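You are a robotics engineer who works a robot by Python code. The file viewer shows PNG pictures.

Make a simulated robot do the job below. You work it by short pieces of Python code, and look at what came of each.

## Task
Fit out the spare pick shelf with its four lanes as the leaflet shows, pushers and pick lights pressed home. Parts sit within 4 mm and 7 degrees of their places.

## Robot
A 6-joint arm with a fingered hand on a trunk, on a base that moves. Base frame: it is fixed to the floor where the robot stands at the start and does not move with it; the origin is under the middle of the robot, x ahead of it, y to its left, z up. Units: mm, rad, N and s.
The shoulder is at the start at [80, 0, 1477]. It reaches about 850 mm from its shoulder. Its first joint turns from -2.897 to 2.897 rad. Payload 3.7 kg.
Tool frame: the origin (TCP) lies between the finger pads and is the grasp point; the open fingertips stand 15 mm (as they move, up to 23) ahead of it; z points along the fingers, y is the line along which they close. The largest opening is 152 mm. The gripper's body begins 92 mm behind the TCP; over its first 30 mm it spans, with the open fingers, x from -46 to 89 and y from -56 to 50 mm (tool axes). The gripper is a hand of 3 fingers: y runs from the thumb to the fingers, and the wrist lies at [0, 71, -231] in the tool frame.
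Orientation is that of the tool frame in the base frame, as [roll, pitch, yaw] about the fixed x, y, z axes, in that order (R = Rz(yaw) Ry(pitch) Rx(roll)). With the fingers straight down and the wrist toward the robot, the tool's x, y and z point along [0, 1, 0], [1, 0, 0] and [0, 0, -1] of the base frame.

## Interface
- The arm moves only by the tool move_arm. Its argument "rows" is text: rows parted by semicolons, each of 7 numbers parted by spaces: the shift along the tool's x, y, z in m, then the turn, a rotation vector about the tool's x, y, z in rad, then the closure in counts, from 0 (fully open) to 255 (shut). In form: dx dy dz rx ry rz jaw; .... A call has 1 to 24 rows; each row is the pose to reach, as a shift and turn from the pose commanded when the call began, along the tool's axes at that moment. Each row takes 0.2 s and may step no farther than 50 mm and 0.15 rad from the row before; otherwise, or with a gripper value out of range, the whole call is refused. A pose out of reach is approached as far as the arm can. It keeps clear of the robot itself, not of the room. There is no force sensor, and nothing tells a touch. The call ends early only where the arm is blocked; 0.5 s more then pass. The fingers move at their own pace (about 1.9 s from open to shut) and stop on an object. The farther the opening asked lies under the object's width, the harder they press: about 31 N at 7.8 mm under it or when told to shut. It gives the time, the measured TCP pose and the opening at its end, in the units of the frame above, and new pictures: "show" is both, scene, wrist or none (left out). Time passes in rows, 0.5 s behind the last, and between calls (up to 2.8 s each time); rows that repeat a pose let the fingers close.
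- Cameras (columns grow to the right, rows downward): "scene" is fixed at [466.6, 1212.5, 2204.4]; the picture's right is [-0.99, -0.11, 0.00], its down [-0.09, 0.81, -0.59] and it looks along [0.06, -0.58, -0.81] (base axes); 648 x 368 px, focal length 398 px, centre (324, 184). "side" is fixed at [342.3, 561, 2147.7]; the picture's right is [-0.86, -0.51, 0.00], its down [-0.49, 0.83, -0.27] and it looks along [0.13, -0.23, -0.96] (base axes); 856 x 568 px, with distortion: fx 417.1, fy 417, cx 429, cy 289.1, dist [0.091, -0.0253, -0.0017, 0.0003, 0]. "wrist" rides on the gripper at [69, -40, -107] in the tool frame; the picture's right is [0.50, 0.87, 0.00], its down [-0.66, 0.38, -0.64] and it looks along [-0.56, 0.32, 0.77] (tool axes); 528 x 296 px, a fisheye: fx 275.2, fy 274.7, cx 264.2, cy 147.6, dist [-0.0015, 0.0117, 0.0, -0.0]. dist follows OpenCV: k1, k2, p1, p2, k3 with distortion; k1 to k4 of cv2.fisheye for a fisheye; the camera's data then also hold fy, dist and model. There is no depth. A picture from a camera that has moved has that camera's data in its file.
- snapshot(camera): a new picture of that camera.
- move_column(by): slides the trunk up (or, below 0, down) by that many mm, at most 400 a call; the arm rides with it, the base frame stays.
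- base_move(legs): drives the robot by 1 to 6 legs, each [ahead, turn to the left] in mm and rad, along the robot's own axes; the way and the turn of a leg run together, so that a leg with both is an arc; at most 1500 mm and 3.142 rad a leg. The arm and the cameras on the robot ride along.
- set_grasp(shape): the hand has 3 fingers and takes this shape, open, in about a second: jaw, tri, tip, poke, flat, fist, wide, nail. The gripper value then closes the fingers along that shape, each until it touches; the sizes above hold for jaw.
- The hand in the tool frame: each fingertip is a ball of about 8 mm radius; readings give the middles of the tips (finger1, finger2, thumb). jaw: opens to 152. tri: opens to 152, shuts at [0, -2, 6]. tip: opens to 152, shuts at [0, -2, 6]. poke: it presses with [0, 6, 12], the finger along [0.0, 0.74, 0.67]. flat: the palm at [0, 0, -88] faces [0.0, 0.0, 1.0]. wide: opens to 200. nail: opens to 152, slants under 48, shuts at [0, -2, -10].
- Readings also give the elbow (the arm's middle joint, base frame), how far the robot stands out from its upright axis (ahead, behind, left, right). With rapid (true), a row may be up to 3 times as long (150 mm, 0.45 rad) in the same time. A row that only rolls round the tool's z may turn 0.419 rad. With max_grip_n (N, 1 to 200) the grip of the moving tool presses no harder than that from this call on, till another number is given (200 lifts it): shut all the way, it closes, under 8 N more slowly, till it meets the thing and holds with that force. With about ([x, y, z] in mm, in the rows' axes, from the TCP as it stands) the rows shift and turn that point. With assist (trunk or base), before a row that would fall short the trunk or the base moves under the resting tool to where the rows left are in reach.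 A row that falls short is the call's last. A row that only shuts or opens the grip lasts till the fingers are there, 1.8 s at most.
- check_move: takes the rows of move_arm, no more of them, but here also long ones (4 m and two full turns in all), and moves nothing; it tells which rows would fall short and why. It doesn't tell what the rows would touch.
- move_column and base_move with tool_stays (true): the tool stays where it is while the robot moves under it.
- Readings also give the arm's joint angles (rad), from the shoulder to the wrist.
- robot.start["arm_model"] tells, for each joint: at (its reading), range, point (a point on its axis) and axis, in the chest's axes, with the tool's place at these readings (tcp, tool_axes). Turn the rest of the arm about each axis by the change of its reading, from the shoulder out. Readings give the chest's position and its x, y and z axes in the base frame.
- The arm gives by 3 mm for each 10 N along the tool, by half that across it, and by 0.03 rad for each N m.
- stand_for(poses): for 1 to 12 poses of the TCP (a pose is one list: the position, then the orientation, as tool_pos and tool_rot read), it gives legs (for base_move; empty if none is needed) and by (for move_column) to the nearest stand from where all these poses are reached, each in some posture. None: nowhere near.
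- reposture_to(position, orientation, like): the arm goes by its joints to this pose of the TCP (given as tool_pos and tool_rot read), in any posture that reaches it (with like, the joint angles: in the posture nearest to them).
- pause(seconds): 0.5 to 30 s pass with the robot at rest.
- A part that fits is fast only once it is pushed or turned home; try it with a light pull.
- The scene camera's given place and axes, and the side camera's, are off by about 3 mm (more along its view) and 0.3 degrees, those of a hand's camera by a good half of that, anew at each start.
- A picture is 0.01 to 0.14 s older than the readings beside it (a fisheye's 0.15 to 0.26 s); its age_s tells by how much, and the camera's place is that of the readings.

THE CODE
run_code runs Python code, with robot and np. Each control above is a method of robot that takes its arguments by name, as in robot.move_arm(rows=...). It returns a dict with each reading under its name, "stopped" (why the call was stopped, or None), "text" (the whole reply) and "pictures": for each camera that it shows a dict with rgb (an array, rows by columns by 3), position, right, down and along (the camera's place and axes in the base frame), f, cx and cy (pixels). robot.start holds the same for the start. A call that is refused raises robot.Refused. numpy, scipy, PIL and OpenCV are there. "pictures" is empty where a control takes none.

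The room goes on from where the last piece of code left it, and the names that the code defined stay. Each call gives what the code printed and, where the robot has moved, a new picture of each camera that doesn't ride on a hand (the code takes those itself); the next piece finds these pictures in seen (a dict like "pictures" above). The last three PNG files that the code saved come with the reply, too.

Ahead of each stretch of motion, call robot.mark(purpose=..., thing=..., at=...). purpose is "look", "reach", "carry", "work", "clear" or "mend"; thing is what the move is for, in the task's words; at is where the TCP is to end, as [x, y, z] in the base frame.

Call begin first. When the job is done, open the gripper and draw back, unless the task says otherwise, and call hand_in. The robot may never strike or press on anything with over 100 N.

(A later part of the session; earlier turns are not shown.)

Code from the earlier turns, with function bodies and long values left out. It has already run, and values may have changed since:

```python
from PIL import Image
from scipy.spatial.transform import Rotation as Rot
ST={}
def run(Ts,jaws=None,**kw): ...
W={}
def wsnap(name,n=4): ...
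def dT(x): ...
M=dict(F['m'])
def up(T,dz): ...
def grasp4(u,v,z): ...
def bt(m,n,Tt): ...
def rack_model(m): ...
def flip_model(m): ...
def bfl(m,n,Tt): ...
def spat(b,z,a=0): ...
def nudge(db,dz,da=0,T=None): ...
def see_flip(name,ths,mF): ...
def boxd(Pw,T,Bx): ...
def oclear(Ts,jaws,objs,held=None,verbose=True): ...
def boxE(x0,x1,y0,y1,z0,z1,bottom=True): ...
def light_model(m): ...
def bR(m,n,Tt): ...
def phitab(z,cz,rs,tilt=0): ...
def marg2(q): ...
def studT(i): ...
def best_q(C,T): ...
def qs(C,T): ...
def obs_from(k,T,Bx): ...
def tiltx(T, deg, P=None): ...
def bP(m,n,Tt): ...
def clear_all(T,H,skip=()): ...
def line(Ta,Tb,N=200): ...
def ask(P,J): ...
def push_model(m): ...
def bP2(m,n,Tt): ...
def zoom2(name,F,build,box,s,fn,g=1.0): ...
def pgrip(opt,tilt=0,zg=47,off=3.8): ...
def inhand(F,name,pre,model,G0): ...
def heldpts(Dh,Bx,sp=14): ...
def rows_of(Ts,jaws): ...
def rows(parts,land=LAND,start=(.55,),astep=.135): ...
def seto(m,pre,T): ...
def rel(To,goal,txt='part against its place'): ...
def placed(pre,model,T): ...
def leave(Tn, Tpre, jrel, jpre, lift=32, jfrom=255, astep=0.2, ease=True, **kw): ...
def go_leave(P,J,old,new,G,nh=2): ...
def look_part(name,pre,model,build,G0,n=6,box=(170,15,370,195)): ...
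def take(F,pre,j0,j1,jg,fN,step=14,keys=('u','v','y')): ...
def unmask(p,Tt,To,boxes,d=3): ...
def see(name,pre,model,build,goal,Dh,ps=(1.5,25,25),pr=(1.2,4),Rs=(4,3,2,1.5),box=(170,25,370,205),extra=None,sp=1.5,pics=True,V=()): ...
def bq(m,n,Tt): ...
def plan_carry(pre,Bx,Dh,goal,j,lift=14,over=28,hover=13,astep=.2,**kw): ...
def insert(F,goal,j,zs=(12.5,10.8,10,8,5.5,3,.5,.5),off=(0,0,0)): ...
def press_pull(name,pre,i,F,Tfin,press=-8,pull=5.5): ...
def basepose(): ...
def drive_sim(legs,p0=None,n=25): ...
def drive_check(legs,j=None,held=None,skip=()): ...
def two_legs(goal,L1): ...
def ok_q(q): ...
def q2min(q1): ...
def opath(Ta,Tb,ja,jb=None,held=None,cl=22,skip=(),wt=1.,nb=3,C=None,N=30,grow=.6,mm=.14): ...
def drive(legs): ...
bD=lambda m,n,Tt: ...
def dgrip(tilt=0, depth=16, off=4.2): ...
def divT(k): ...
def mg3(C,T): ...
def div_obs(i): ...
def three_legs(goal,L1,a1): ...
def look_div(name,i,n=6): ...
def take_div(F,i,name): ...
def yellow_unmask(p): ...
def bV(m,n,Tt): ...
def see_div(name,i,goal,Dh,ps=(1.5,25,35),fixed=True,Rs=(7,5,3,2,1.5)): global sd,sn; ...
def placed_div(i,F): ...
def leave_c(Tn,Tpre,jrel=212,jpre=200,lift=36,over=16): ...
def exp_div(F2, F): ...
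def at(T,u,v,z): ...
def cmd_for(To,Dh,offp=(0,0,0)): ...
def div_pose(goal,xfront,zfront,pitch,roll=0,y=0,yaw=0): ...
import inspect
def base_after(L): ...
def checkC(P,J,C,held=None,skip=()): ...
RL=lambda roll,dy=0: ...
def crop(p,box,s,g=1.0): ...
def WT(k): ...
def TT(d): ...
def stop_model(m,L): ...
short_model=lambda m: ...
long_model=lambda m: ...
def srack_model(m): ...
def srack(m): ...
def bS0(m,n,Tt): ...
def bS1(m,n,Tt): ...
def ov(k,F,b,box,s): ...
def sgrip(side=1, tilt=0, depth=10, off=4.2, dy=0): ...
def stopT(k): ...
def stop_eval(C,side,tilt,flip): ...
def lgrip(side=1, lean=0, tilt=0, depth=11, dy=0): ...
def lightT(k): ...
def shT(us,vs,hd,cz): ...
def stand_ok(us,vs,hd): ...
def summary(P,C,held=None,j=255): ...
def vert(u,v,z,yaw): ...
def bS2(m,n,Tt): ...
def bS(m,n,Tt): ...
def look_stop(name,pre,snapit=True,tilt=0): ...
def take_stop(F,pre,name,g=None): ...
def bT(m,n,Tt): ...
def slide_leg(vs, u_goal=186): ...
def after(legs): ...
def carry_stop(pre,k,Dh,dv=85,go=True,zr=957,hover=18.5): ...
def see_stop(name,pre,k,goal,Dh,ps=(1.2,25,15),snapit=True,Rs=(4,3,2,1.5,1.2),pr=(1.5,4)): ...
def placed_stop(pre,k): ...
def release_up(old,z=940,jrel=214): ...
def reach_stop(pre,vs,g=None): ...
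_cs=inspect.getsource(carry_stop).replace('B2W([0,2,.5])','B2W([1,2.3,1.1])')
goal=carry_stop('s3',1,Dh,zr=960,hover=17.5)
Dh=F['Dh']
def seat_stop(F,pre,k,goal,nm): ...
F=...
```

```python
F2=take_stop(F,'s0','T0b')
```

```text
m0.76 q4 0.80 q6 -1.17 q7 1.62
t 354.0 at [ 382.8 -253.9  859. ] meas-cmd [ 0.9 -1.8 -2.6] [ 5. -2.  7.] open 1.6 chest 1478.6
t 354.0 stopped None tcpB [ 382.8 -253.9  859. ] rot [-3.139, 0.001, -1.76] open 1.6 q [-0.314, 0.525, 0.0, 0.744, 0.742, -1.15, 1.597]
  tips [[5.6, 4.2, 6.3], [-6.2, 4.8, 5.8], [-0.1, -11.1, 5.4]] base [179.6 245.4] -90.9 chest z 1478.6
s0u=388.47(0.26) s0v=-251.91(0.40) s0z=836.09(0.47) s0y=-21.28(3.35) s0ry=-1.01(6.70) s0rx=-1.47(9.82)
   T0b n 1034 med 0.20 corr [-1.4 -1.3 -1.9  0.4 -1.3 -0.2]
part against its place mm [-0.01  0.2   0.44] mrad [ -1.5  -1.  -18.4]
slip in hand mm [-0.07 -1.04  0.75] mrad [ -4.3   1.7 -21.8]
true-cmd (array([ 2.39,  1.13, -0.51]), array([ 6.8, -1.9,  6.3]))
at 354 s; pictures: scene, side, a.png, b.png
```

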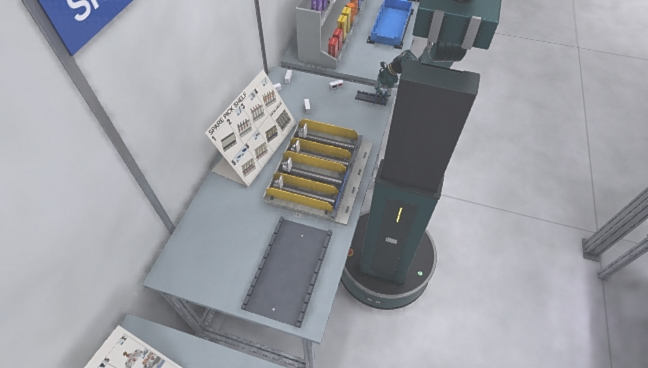

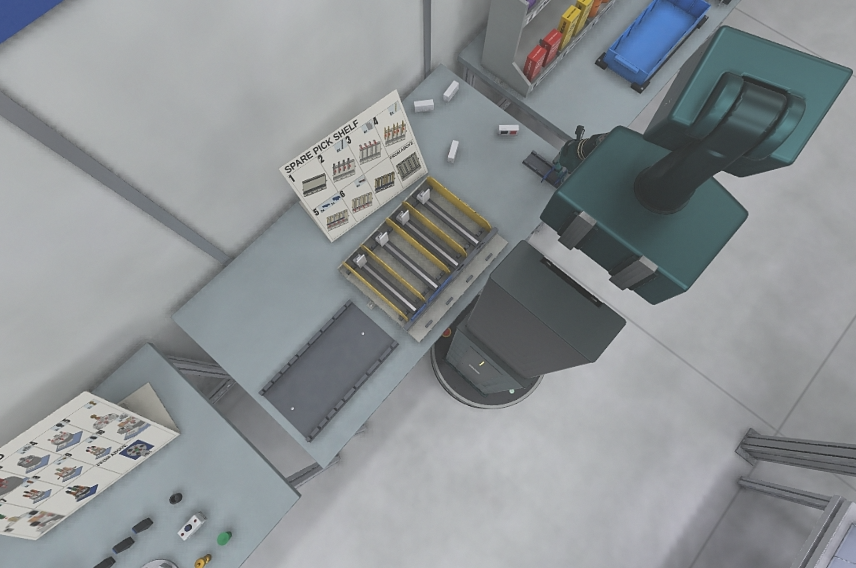

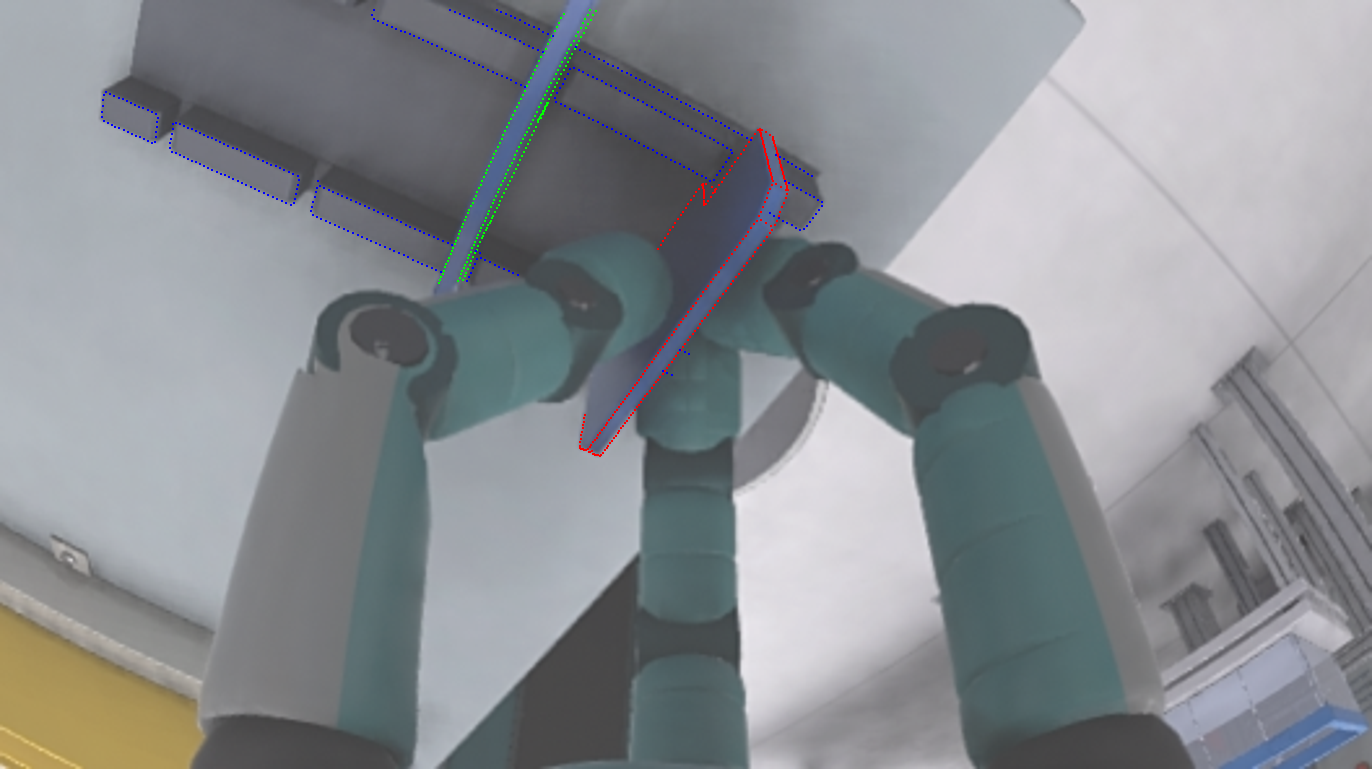

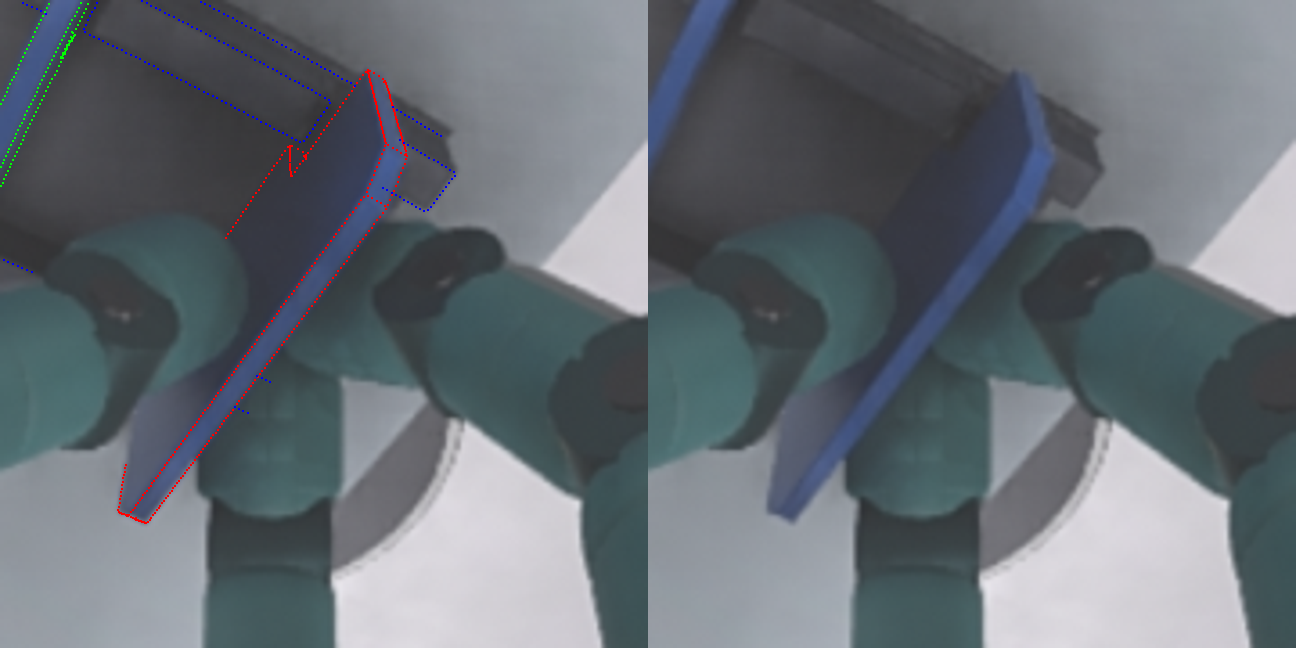

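```python
exec(_cs.replace('B2W([1,2.3,1.1])','B2W([-.3,1.3,0])'))
Dh=F2['Dh']@dT([-.7,0,0,-5,20,-10]); goal=carry_stop('s0',2,Dh,zr=960,hover=18)
if goal is not None: F=see_stop('T0c','s0',2,goal,Dh,ps=(1.2,30,15),Rs=(6,4,3,2,1.5,1.2))
```

```text
[[-151.26015413366105, 0]]
rows 11 margin 0.36 dq 0.32 clear 13 d0@9
every row is in reach
fingertips at the last pose, as now bent (base frame): [[433.0, -7.0, 952.0], [434.0, 5.0, 952.0], [448.0, -3.0, 952.0]]
at the slot [0.25, 0.24, 0.25]
t 357.0 at [428.6  79.9 957.3] meas-cmd [-0.2 -2.8 -2.6] [5. 1. 4.] open 1.6 chest 1478.6
ends [181.9 396.6] -90.9 column to bench edge 41 base centre to leg 545 hand 9 d1
t 358.9 stopped None tcpB [430.7 234.8 959.9] rot [-3.12, 0.01, -1.73] open 1.6 q [-1.091, -0.298, 0.0, 2.175, 0.367, -1.25, 2.616]
  tips [[5.8, 2.8, 5.6], [-6.0, 2.8, 4.8], [-0.3, -10.0, 6.4]] base [190.9 399.2] -91.0 chest z 1478.4
rows 6 margin 0.42 dq 0.08 clear 4 front@4
every row is in reach
fingertips at the last pose, as now bent (base frame): [[460.0, 139.0, 901.0], [462.0, 150.0, 902.0], [474.0, 142.0, 901.0]]
t 360.1 at [428.7 229.2 906.4] meas-cmd [ 0.6 -1.8 -2.7] [ 1. -2.  1.] open 1.6 chest 1478.2
s0u=432.37(0.35) s0v=231.71(0.47) s0z=881.63(0.52) s0y=1.16(3.94) s0ry=15.27(9.77) s0rx=27.07(9.73) d2u=579.66(1.50) d2v=272.07(0.73) d2rx=-4.60(12.00) d2y=-2.38(2.74) d1u=579.74(0.21) d1v=191.84(0.49) d1rx=-4.86(5.88) d1y=1.23(2.50) k1u=578.75(0.13) k1v=231.47(0.14)
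   T0c n 3264 med 0.26 corr [-0.9  0.   0.6  1.8  1.1 -2. ]
part against its place mm [ 0.61  0.06 15.5 ] mrad [27.  15.3  3.1]
slip in hand mm [-0.32  1.73 -0.18] mrad [25.7 18.4 -1.7]
true-cmd (array([ 0.55, -0.43, -2.34]), array([ 1.4, -3.1,  4.7]))
tab corners against the slot [  0.47 -14.61   3.1 ] [ 0.38 15.38  3.91]
at 360 s; pictures: scene, side, a.png, b.png
```

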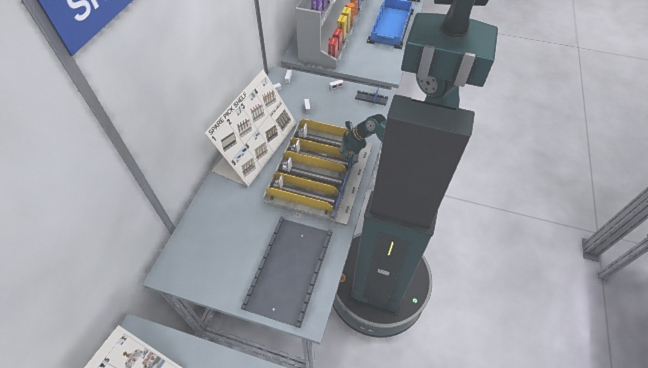

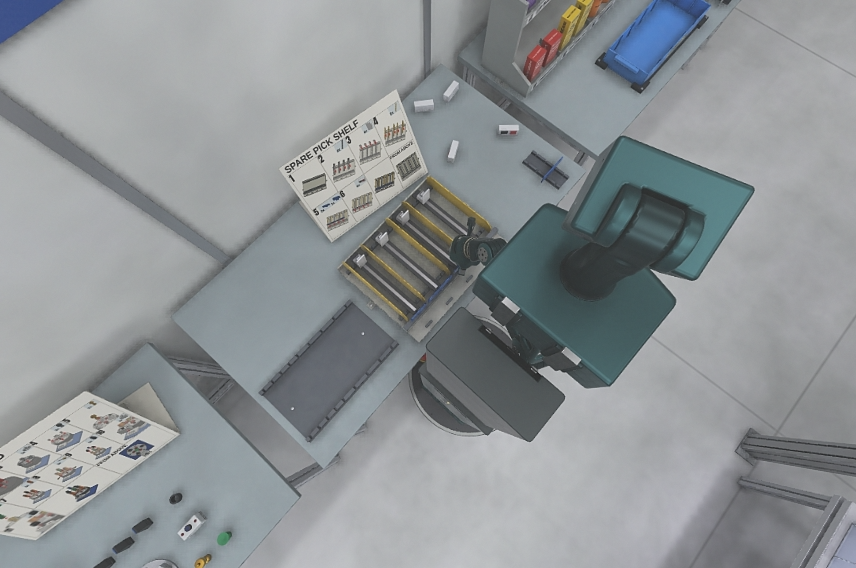

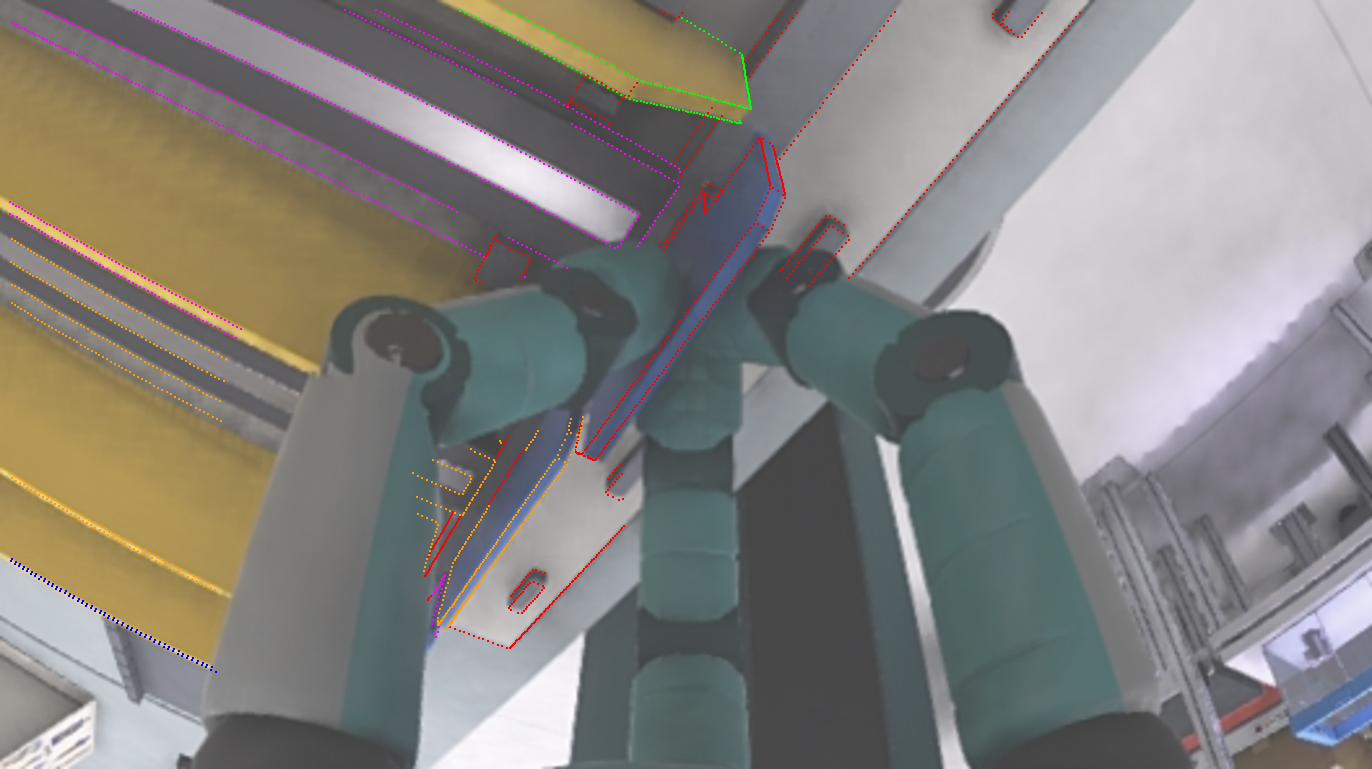

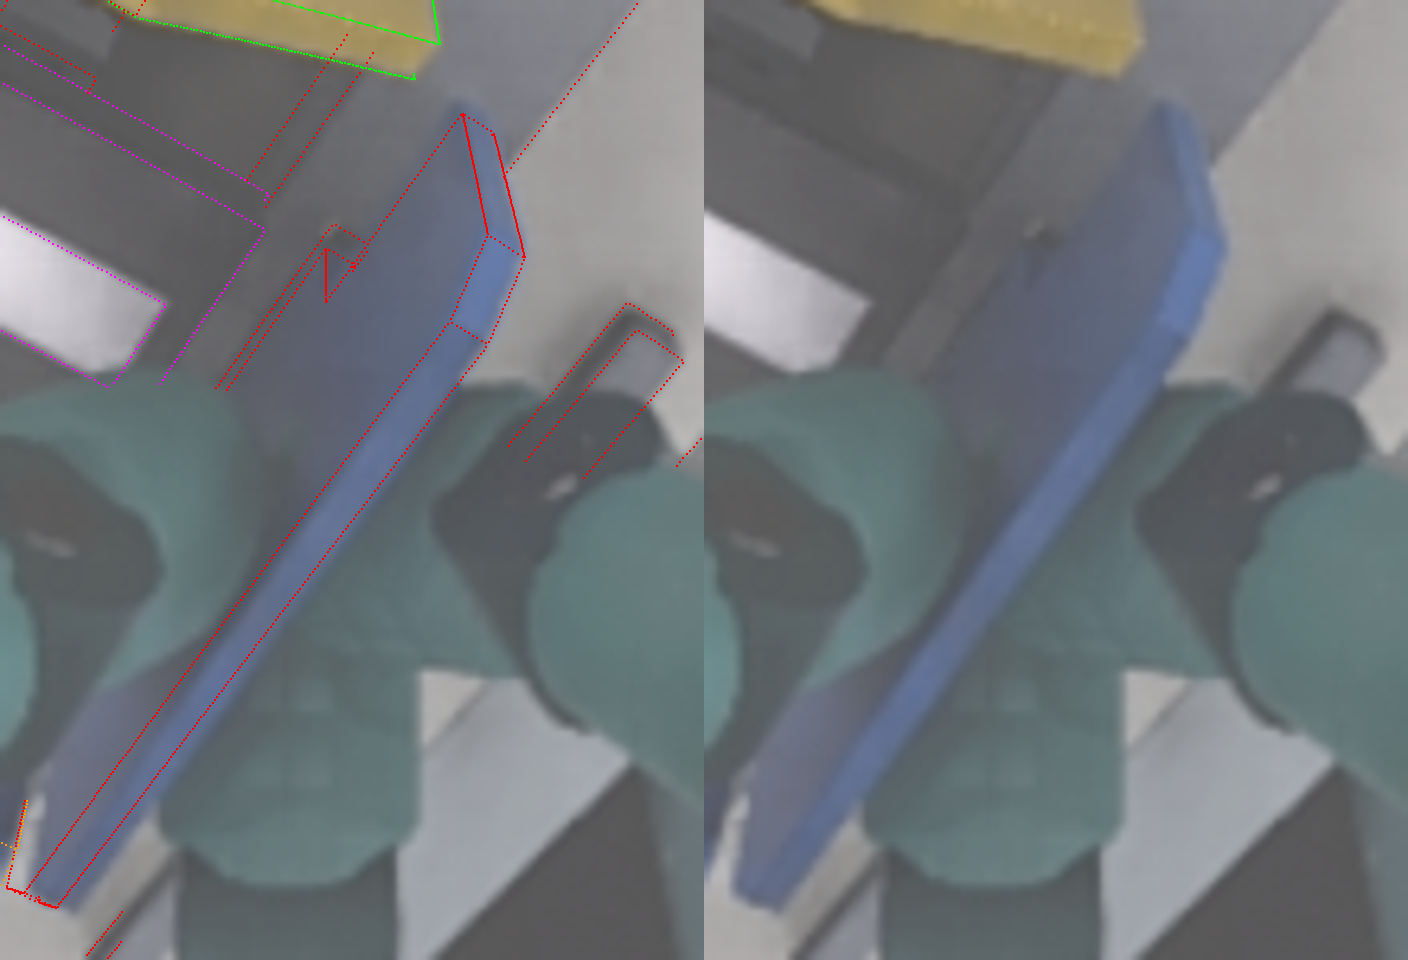

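```python
M['k1u']=F['m']['k1u']; M['k1v']=F['m']['k1v']
for yw in(-15,-30):
    F=see_stop('T0c','s0',2,goal,Dh@dT([0,0,0,0,10,yw]),ps=(1.2,30,15),Rs=(2.5,2,1.5,1.2),snapit=False)
```

```text
s0u=433.02(0.34) s0v=230.77(0.45) s0z=882.59(0.51) s0y=6.76(3.92) s0ry=3.44(9.22) s0rx=14.90(9.27) d2u=579.66(1.50) d2v=272.05(0.72) d2rx=-3.89(11.86) d2y=-2.40(2.74) d1u=579.73(0.21) d1v=191.82(0.49) d1rx=-4.27(5.87) d1y=1.23(2.50) k1u=578.73(0.13) k1v=231.38(0.14)
   T0c n 3290 med 0.25 corr [-0.9  0.   0.6  1.8  0.8 -1.8]
part against its place mm [ 1.26 -0.87 16.45] mrad [14.9  3.5  8.9]
slip in hand mm [0.32 0.84 0.79] mrad [13.1 -3.3 19.4]
true-cmd (array([ 0.55, -0.47, -2.34]), array([ 1.7, -3.1,  4.6]))
tab corners against the slot [  1.35 -15.69   4.23] [ 1.09 14.3   4.68]
s0u=432.81(0.34) s0v=230.91(0.46) s0z=882.46(0.52) s0y=5.37(3.89) s0ry=10.38(9.35) s0rx=14.31(9.89) d2u=579.66(1.50) d2v=272.05(0.72) d2rx=-3.94(11.85) d2y=-2.41(2.74) d1u=579.73(0.21) d1v=191.82(0.49) d1rx=-4.26(5.86) d1y=1.23(2.50) k1u=578.73(0.13) k1v=231.38(0.14)
   T0c n 3270 med 0.25 corr [-0.9  0.   0.6  1.8  0.7 -1.8]
part against its place mm [ 1.05 -0.74 16.32] mrad [14.3 10.4  7.5]
slip in hand mm [0.08 0.97 0.65] mrad [12.3  3.7 33. ]
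true-cmd (array([ 0.55, -0.47, -2.33]), array([ 1.8, -3.1,  4.5]))
tab corners against the slot [  1.03 -15.57   4.11] [ 0.81 14.43  4.54]
at 360 s; pictures: a.png, b.png
```

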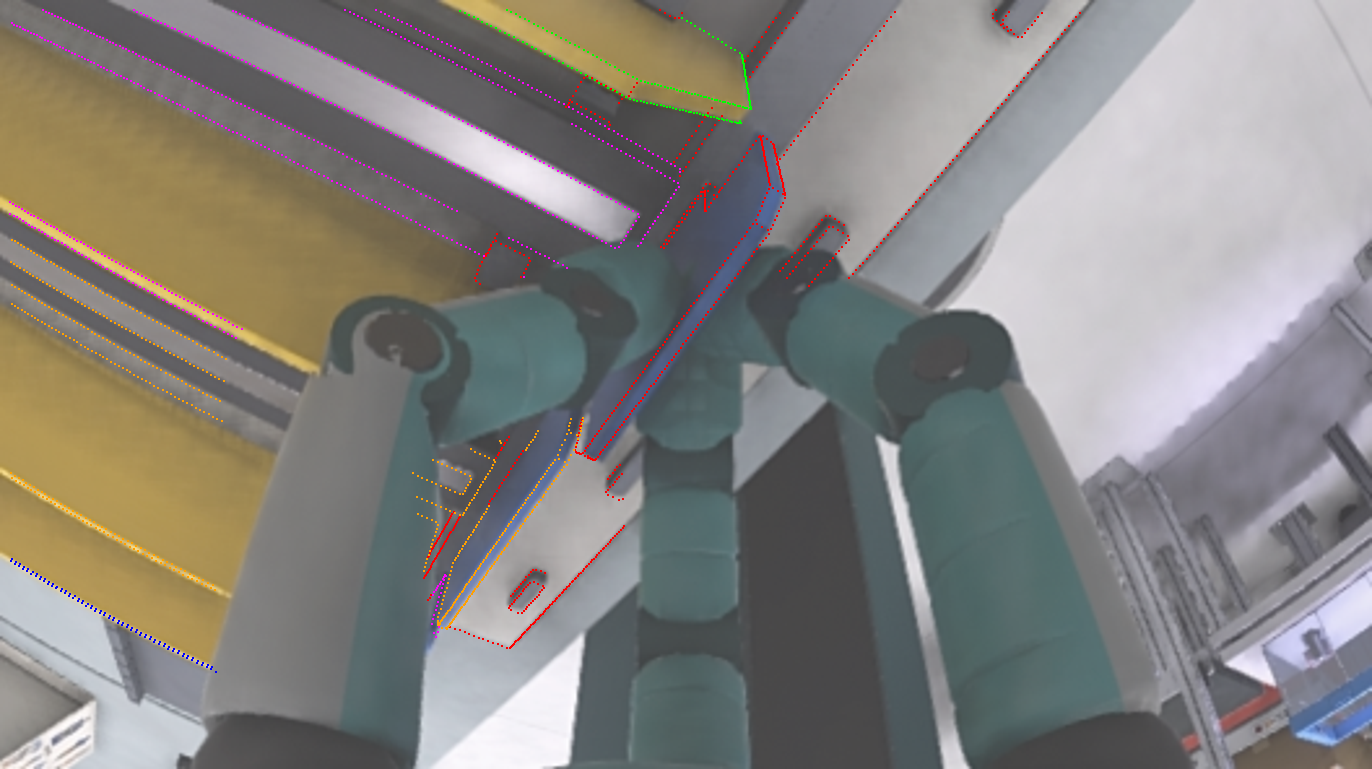

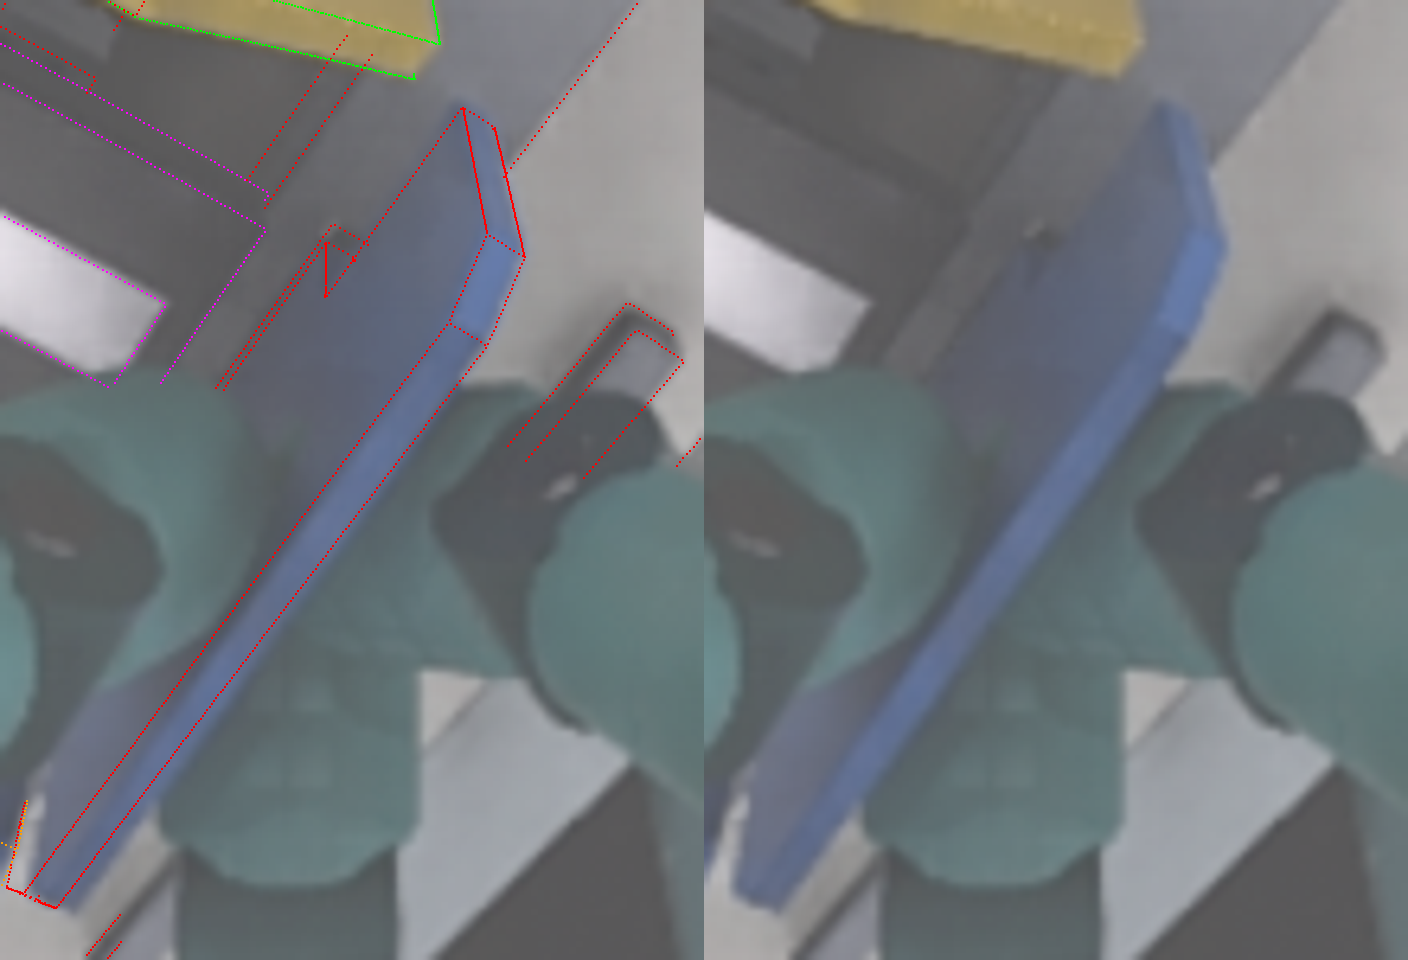

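```python
for yw in(20,35):
    F=see_stop('T0c','s0',2,goal,Dh@dT([-.3,0,0,0,10,yw]),ps=(1.2,30,15),Rs=(2.5,2,1.5,1.2),snapit=False)
```

```text
s0u=432.24(0.34) s0v=230.63(0.44) s0z=882.55(0.50) s0y=34.34(3.44) s0ry=2.20(8.94) s0rx=14.47(8.45) d2u=579.66(1.50) d2v=272.05(0.72) d2rx=-3.91(11.85) d2y=-2.41(2.74) d1u=579.73(0.21) d1v=191.82(0.49) d1rx=-4.27(5.86) d1y=1.23(2.50) k1u=578.73(0.13) k1v=231.38(0.14)
   T0c n 3404 med 0.24 corr [-0.9  0.   0.6  1.8  0.7 -1.8]
part against its place mm [ 0.48 -1.02 16.42] mrad [14.4  2.5 36.5]
slip in hand mm [-0.14  0.69  0.75] mrad [12.6 -4.6 12. ]
true-cmd (array([ 0.55, -0.47, -2.34]), array([ 1.8, -3.1,  4.6]))
tab corners against the slot [  1.   -15.83   4.2 ] [-0.1  14.15  4.64]
s0u=432.27(0.33) s0v=230.60(0.44) s0z=882.58(0.50) s0y=34.70(3.43) s0ry=1.47(8.80) s0rx=14.03(8.42) d2u=579.66(1.50) d2v=272.05(0.72) d2rx=-3.89(11.85) d2y=-2.41(2.74) d1u=579.73(0.21) d1v=191.82(0.49) d1rx=-4.26(5.86) d1y=1.23(2.50) k1u=578.73(0.13) k1v=231.38(0.14)
   T0c n 3404 med 0.23 corr [-0.9  0.   0.6  1.8  0.7 -1.8]
part against its place mm [ 0.51 -1.05 16.45] mrad [14.   1.7 36.9]
slip in hand mm [-0.1   0.66  0.79] mrad [12.2 -5.4 -2.7]
true-cmd (array([ 0.55, -0.46, -2.34]), array([ 1.8, -3.1,  4.6]))
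tab corners against the slot [  1.04 -15.87   4.24] [-0.06 14.11  4.67]
at 360 s; pictures: a.png, b.png
```

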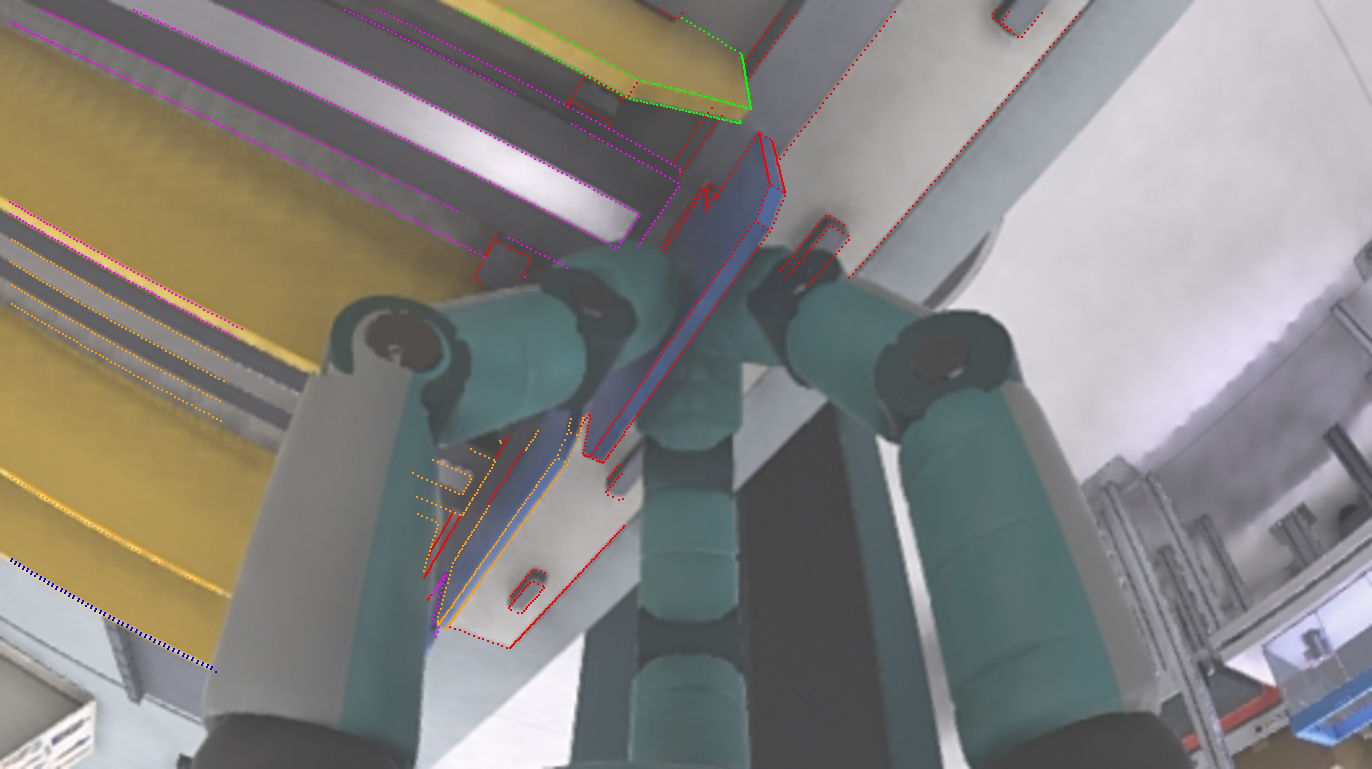

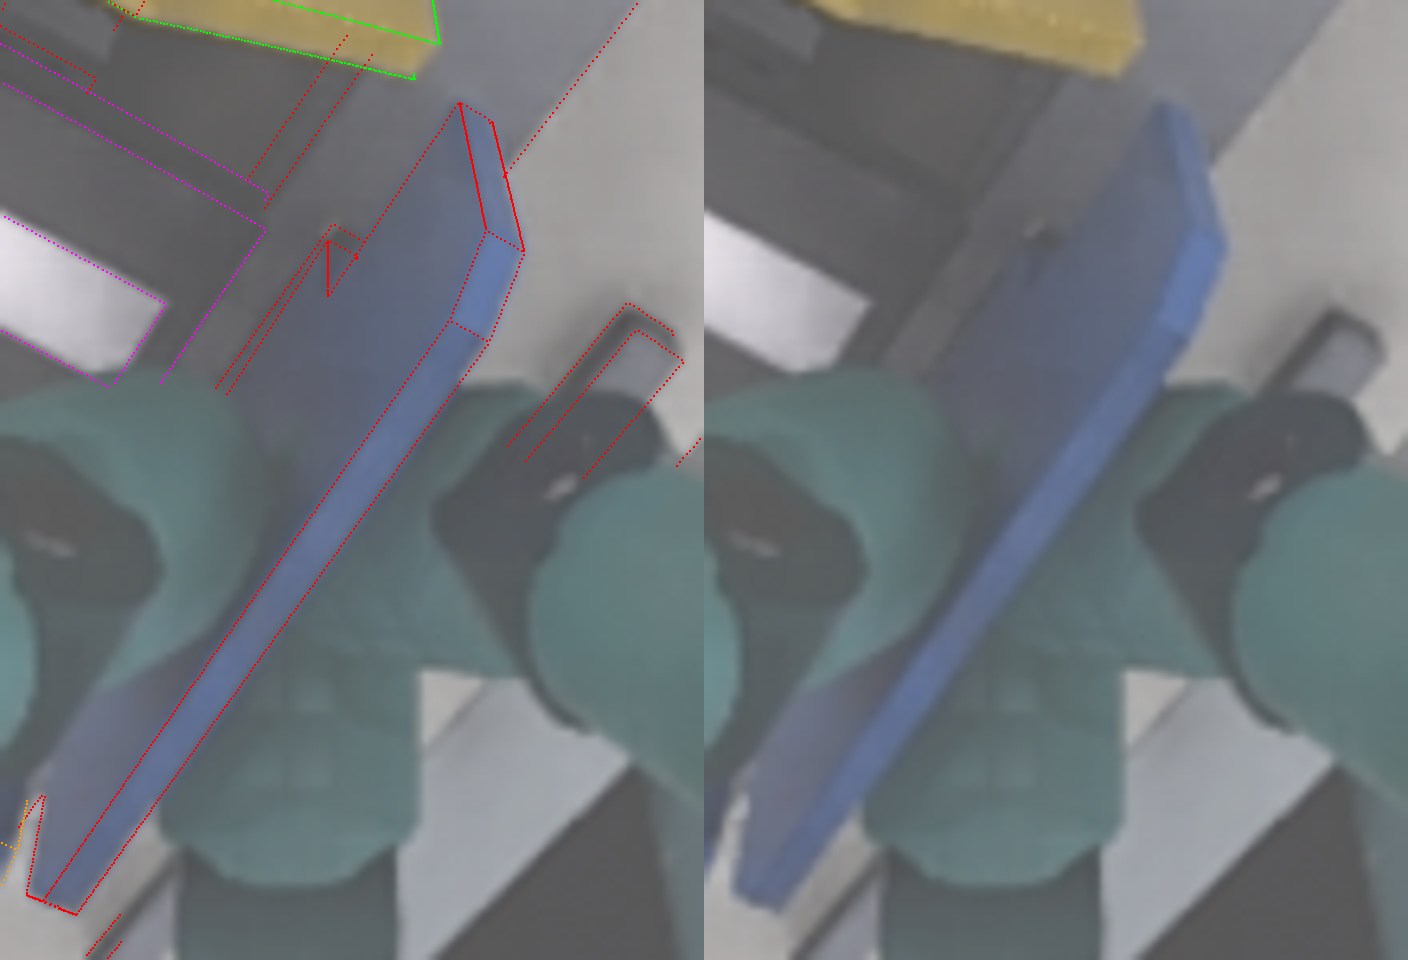

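```python
_ss=inspect.getsource(seat_stop).replace('ps=(.8,12,10))','ps=(.8,12,10),Rs=(2.5,2,1.5,1.2))'); exec(_ss)
Dh=F['Dh']; Tfin=insert(F,goal,255,zs=(15.4,14.4,14,14))
F=see_stop('T0d','s0',2,goal,Dh,ps=(.8,10,8),Rs=(2.5,2,1.5,1.2))
R_=F['rel']
if np.abs(R_[:2,3]).max()<1.3 and np.linalg.norm(Rot.from_matrix(R_[:3,:3]).as_rotvec())<.015 and R_[2,3]>12.5: F,ok=seat_stop(F,'s0',2,goal,'T0')
```

```text
t 361.0 at [428.3 231.7 904.2] meas-cmd [ 0.8 -0.9 -2.4] [ 3. -3.  2.] open 1.6 chest 1477.9
s0u=431.56(0.24) s0v=232.85(0.33) s0z=879.83(0.37) s0y=-7.79(3.22) s0ry=-4.75(6.34) s0rx=4.54(5.51) d2u=579.66(1.50) d2v=271.80(0.75) d2rx=-3.12(12.27) d2y=-2.45(2.74) d1u=579.68(0.20) d1v=191.94(0.49) d1rx=-2.32(5.81) d1y=0.79(2.51) k1u=578.66(0.14) k1v=231.42(0.16)
   T0d n 3645 med 0.26 corr [-1.4  0.8  0.9  3.1  0.9 -0.1]
part against its place mm [-0.21  1.2  13.7 ] mrad [ 4.5 -4.8 -5.6]
slip in hand mm [ 0.11  0.07 -0.05] mrad [ 2.9 -2.3 -3.1]
true-cmd (array([ 0.18,  0.63, -2.6 ]), array([ 3.2, -5.5,  2.1]))
tab corners against the slot [ -0.24 -13.75   1.64] [-0.07 16.25  1.77]
t 362.1 at [430.  230.3 902.7] meas-cmd [ 2.2 -1.2  1.3] [ 3. -1.  5.] open 1.6 chest 1478.0
s0u=432.01(0.30) s0v=232.15(0.37) s0z=876.31(0.41) s0y=-4.62(3.36) s0ry=5.68(8.64) s0rx=14.94(6.60) d2u=579.96(0.29) d2v=271.91(0.68) d2rx=-7.22(11.22) d2y=-1.80(2.62) d1u=579.76(0.20) d1v=191.78(0.51) d1rx=-6.64(6.24) d1y=1.22(2.46) k1u=578.72(0.16) k1v=231.49(0.14)
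   T0e n 3520 med 0.24 corr [-0.1  1.1  1.1  3.1  1.9 -2. ]
part against its place mm [ 0.24  0.5  10.18] mrad [14.9  5.7 -2.5]
slip in hand mm [-0.47  1.09 -0.96] mrad [16.2  4.6 -6.9]
true-cmd (array([0.92, 0.05, 0.04]), array([ 2. , -4.5,  6.5]))
tab corners against the slot [  0.14 -14.32  -2.05] [ 0.21 15.68 -1.6 ]
t 363.2 at [429.3 230.3 900.8] meas-cmd [ 1.5 -1.1 10.6] [ -3. -18.   1.] open 2.4 chest 1477.7
s0u=431.78(0.30) s0v=233.75(0.43) s0z=874.32(0.46) s0y=-6.77(3.10) s0ry=-1.68(9.01) s0rx=29.38(8.08) d2u=580.00(0.26) d2v=271.71(0.61) d2rx=-9.52(10.05) d2y=-1.59(2.60) d1u=579.65(0.19) d1v=191.85(0.48) d1rx=-5.70(5.74) d1y=1.31(2.40) k1u=578.72(0.23) k1v=231.47(0.13)
   T0f n 3556 med 0.24 corr [ 0.4  0.2  0.8  1.4  0.9 -2.3]
part against its place mm [0.01 2.1  8.19] mrad [29.4 -1.8 -4.6]
slip in hand mm [-0.7   2.04 -0.1 ] mrad [20.9  7.3  0.6]
true-cmd (array([ 1.  , -0.22,  9.28]), array([ -4.6, -19.1,   3.6]))
tab corners against the slot [ -0.04 -12.54  -4.24] [ 0.1  17.45 -3.36]
at 363 s; pictures: scene, side, a.png, b.png
```

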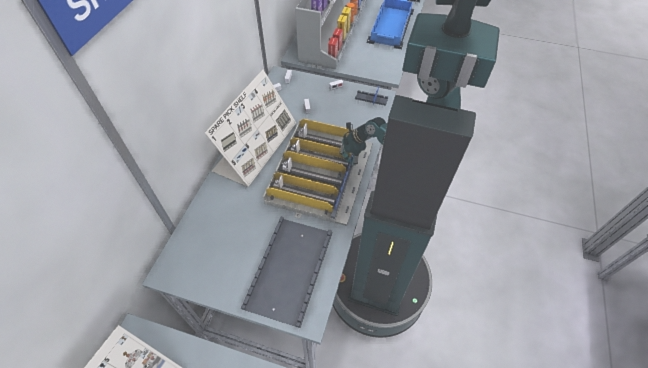

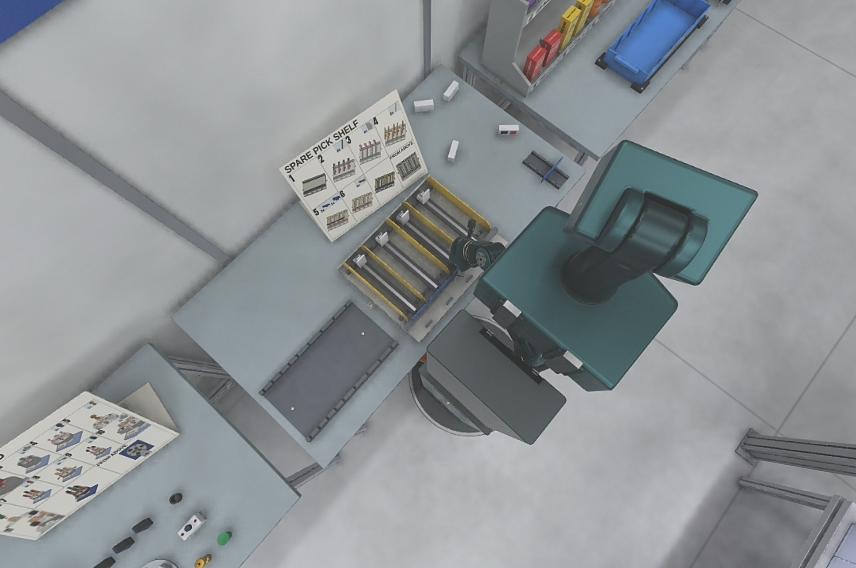

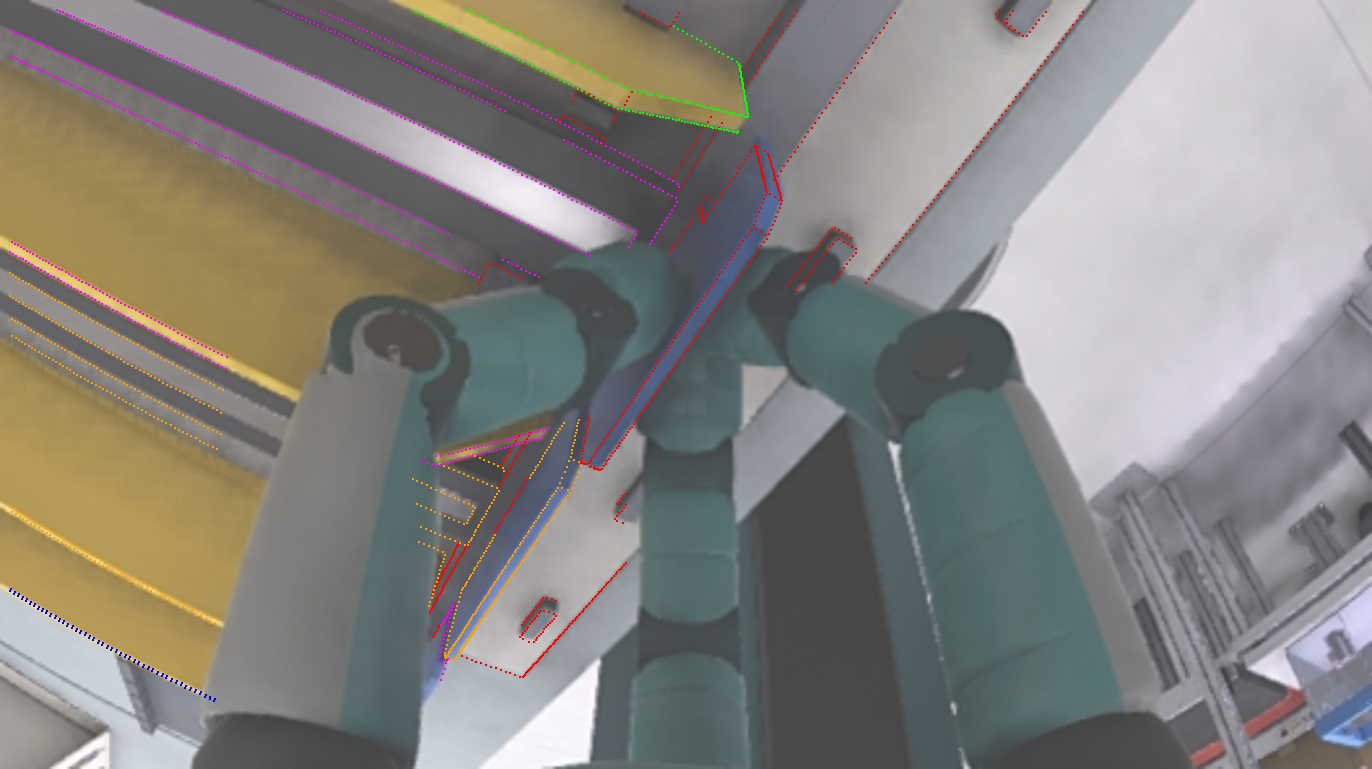

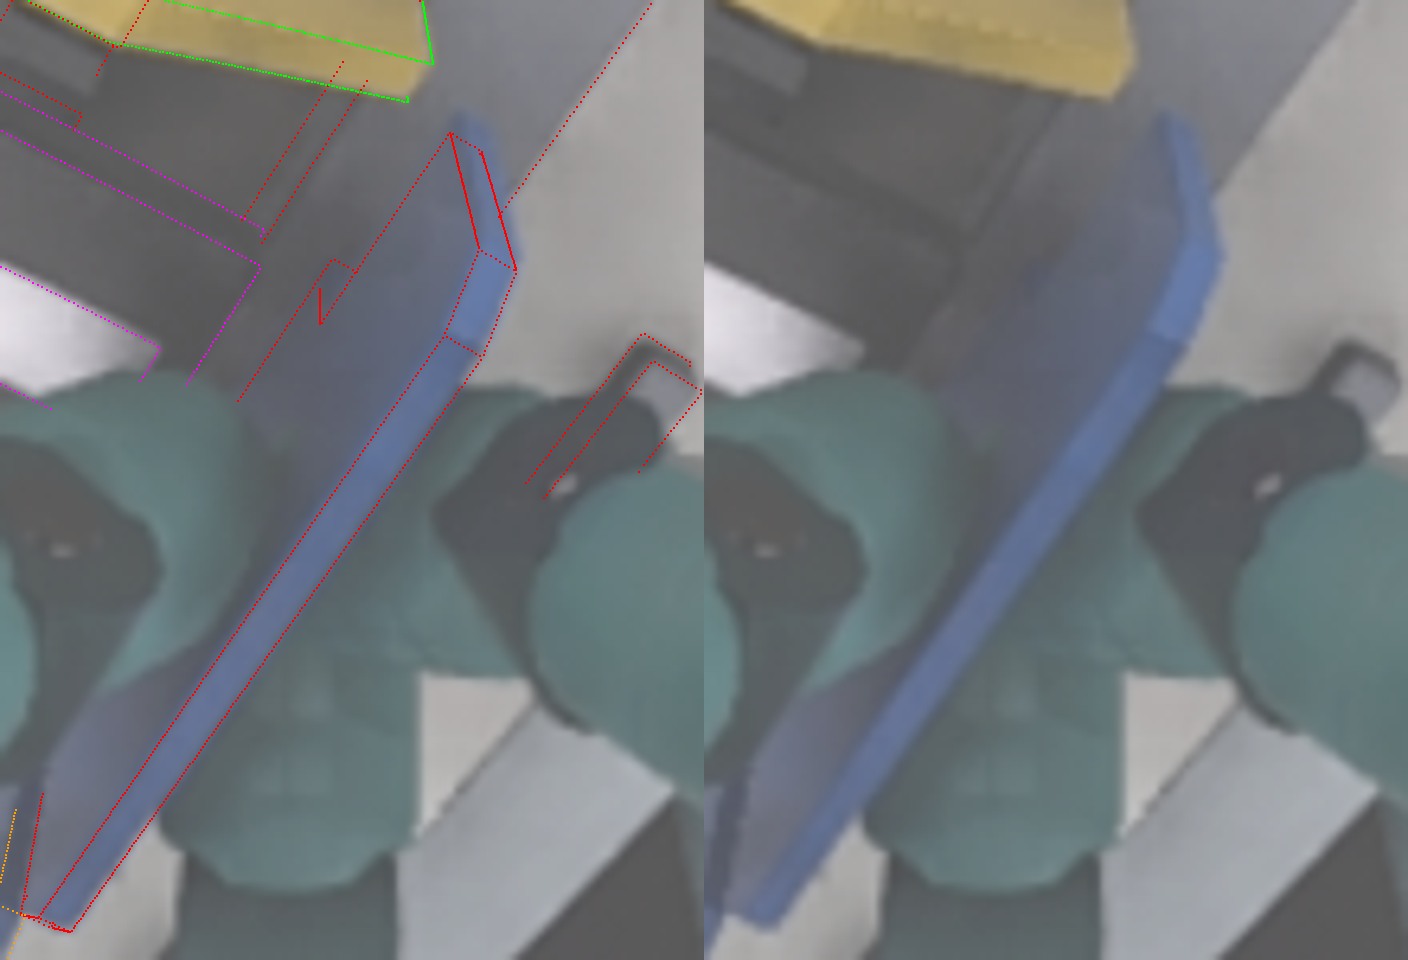

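```python
Dh1=Dh.copy()
for d in([0,0,2,20,0,0],[0,.5,3,40,0,0],[0,1,4,20,0,0]):
    Fx=see_stop('T0f','s0',2,goal,Dh1@dT(d),ps=(2,25,40),Rs=(3,2,1.5,1.2),snapit=False)
```

```text
s0u=432.51(0.45) s0v=231.44(0.67) s0z=876.96(0.74) s0y=1.07(4.42) s0ry=6.26(10.89) s0rx=10.89(12.07) d2u=580.07(0.26) d2v=271.82(0.63) d2rx=-10.23(10.40) d2y=-1.61(2.60) d1u=579.71(0.19) d1v=191.82(0.48) d1rx=-6.94(5.74) d1y=1.45(2.40) k1u=578.77(0.23) k1v=231.52(0.13)
   T0f n 3605 med 0.25 corr [ 0.5  0.1  0.5  1.   1.5 -2.5]
part against its place mm [ 0.74 -0.21 10.83] mrad [10.9  6.3  3.2]
slip in hand mm [-0.38  0.94 -0.71] mrad [ 2.3 17.1 -1.8]
true-cmd (array([ 1.1 , -0.28,  9.51]), array([ -5.2, -18.7,   3.9]))
tab corners against the slot [  0.72 -15.08  -1.33] [ 0.62 14.92 -1.01]
s0u=432.50(0.45) s0v=231.48(0.68) s0z=876.94(0.74) s0y=0.78(4.44) s0ry=6.43(10.97) s0rx=12.13(12.29) d2u=580.08(0.26) d2v=271.82(0.63) d2rx=-10.67(10.35) d2y=-1.61(2.60) d1u=579.72(0.19) d1v=191.81(0.48) d1rx=-7.10(5.74) d1y=1.46(2.40) k1u=578.78(0.23) k1v=231.52(0.13)
   T0f n 3601 med 0.25 corr [ 0.5  0.1  0.5  0.9  1.6 -2.6]
part against its place mm [ 0.74 -0.16 10.81] mrad [12.1  6.4  2.9]
slip in hand mm [-0.4   0.44 -1.76] mrad [-16.4  17.2  -2.2]
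true-cmd (array([ 1.12, -0.29,  9.54]), array([ -5.3, -18.7,   3.9]))
tab corners against the slot [  0.7  -15.02  -1.37] [ 0.62 14.98 -1.01]
s0u=432.62(0.43) s0v=231.26(0.65) s0z=877.19(0.72) s0y=1.98(4.35) s0ry=5.18(10.56) s0rx=8.08(11.75) d2u=580.09(0.27) d2v=271.85(0.64) d2rx=-10.49(10.53) d2y=-1.61(2.60) d1u=579.73(0.19) d1v=191.81(0.48) d1rx=-7.26(5.74) d1y=1.47(2.40) k1u=578.79(0.23) k1v=231.53(0.13)
   T0f n 3604 med 0.25 corr [ 0.5  0.1  0.5  0.9  1.7 -2.6]
part against its place mm [ 0.86 -0.38 11.06] mrad [8.1 5.2 4.1]
slip in hand mm [-0.29 -0.26 -2.51] mrad [-0.3 16.  -0.8]
true-cmd (array([ 1.13, -0.29,  9.56]), array([ -5.4, -18.6,   3.9]))
tab corners against the slot [  0.86 -15.29  -1.06] [ 0.73 14.71 -0.82]
at 363 s; pictures: a.png, b.png
```

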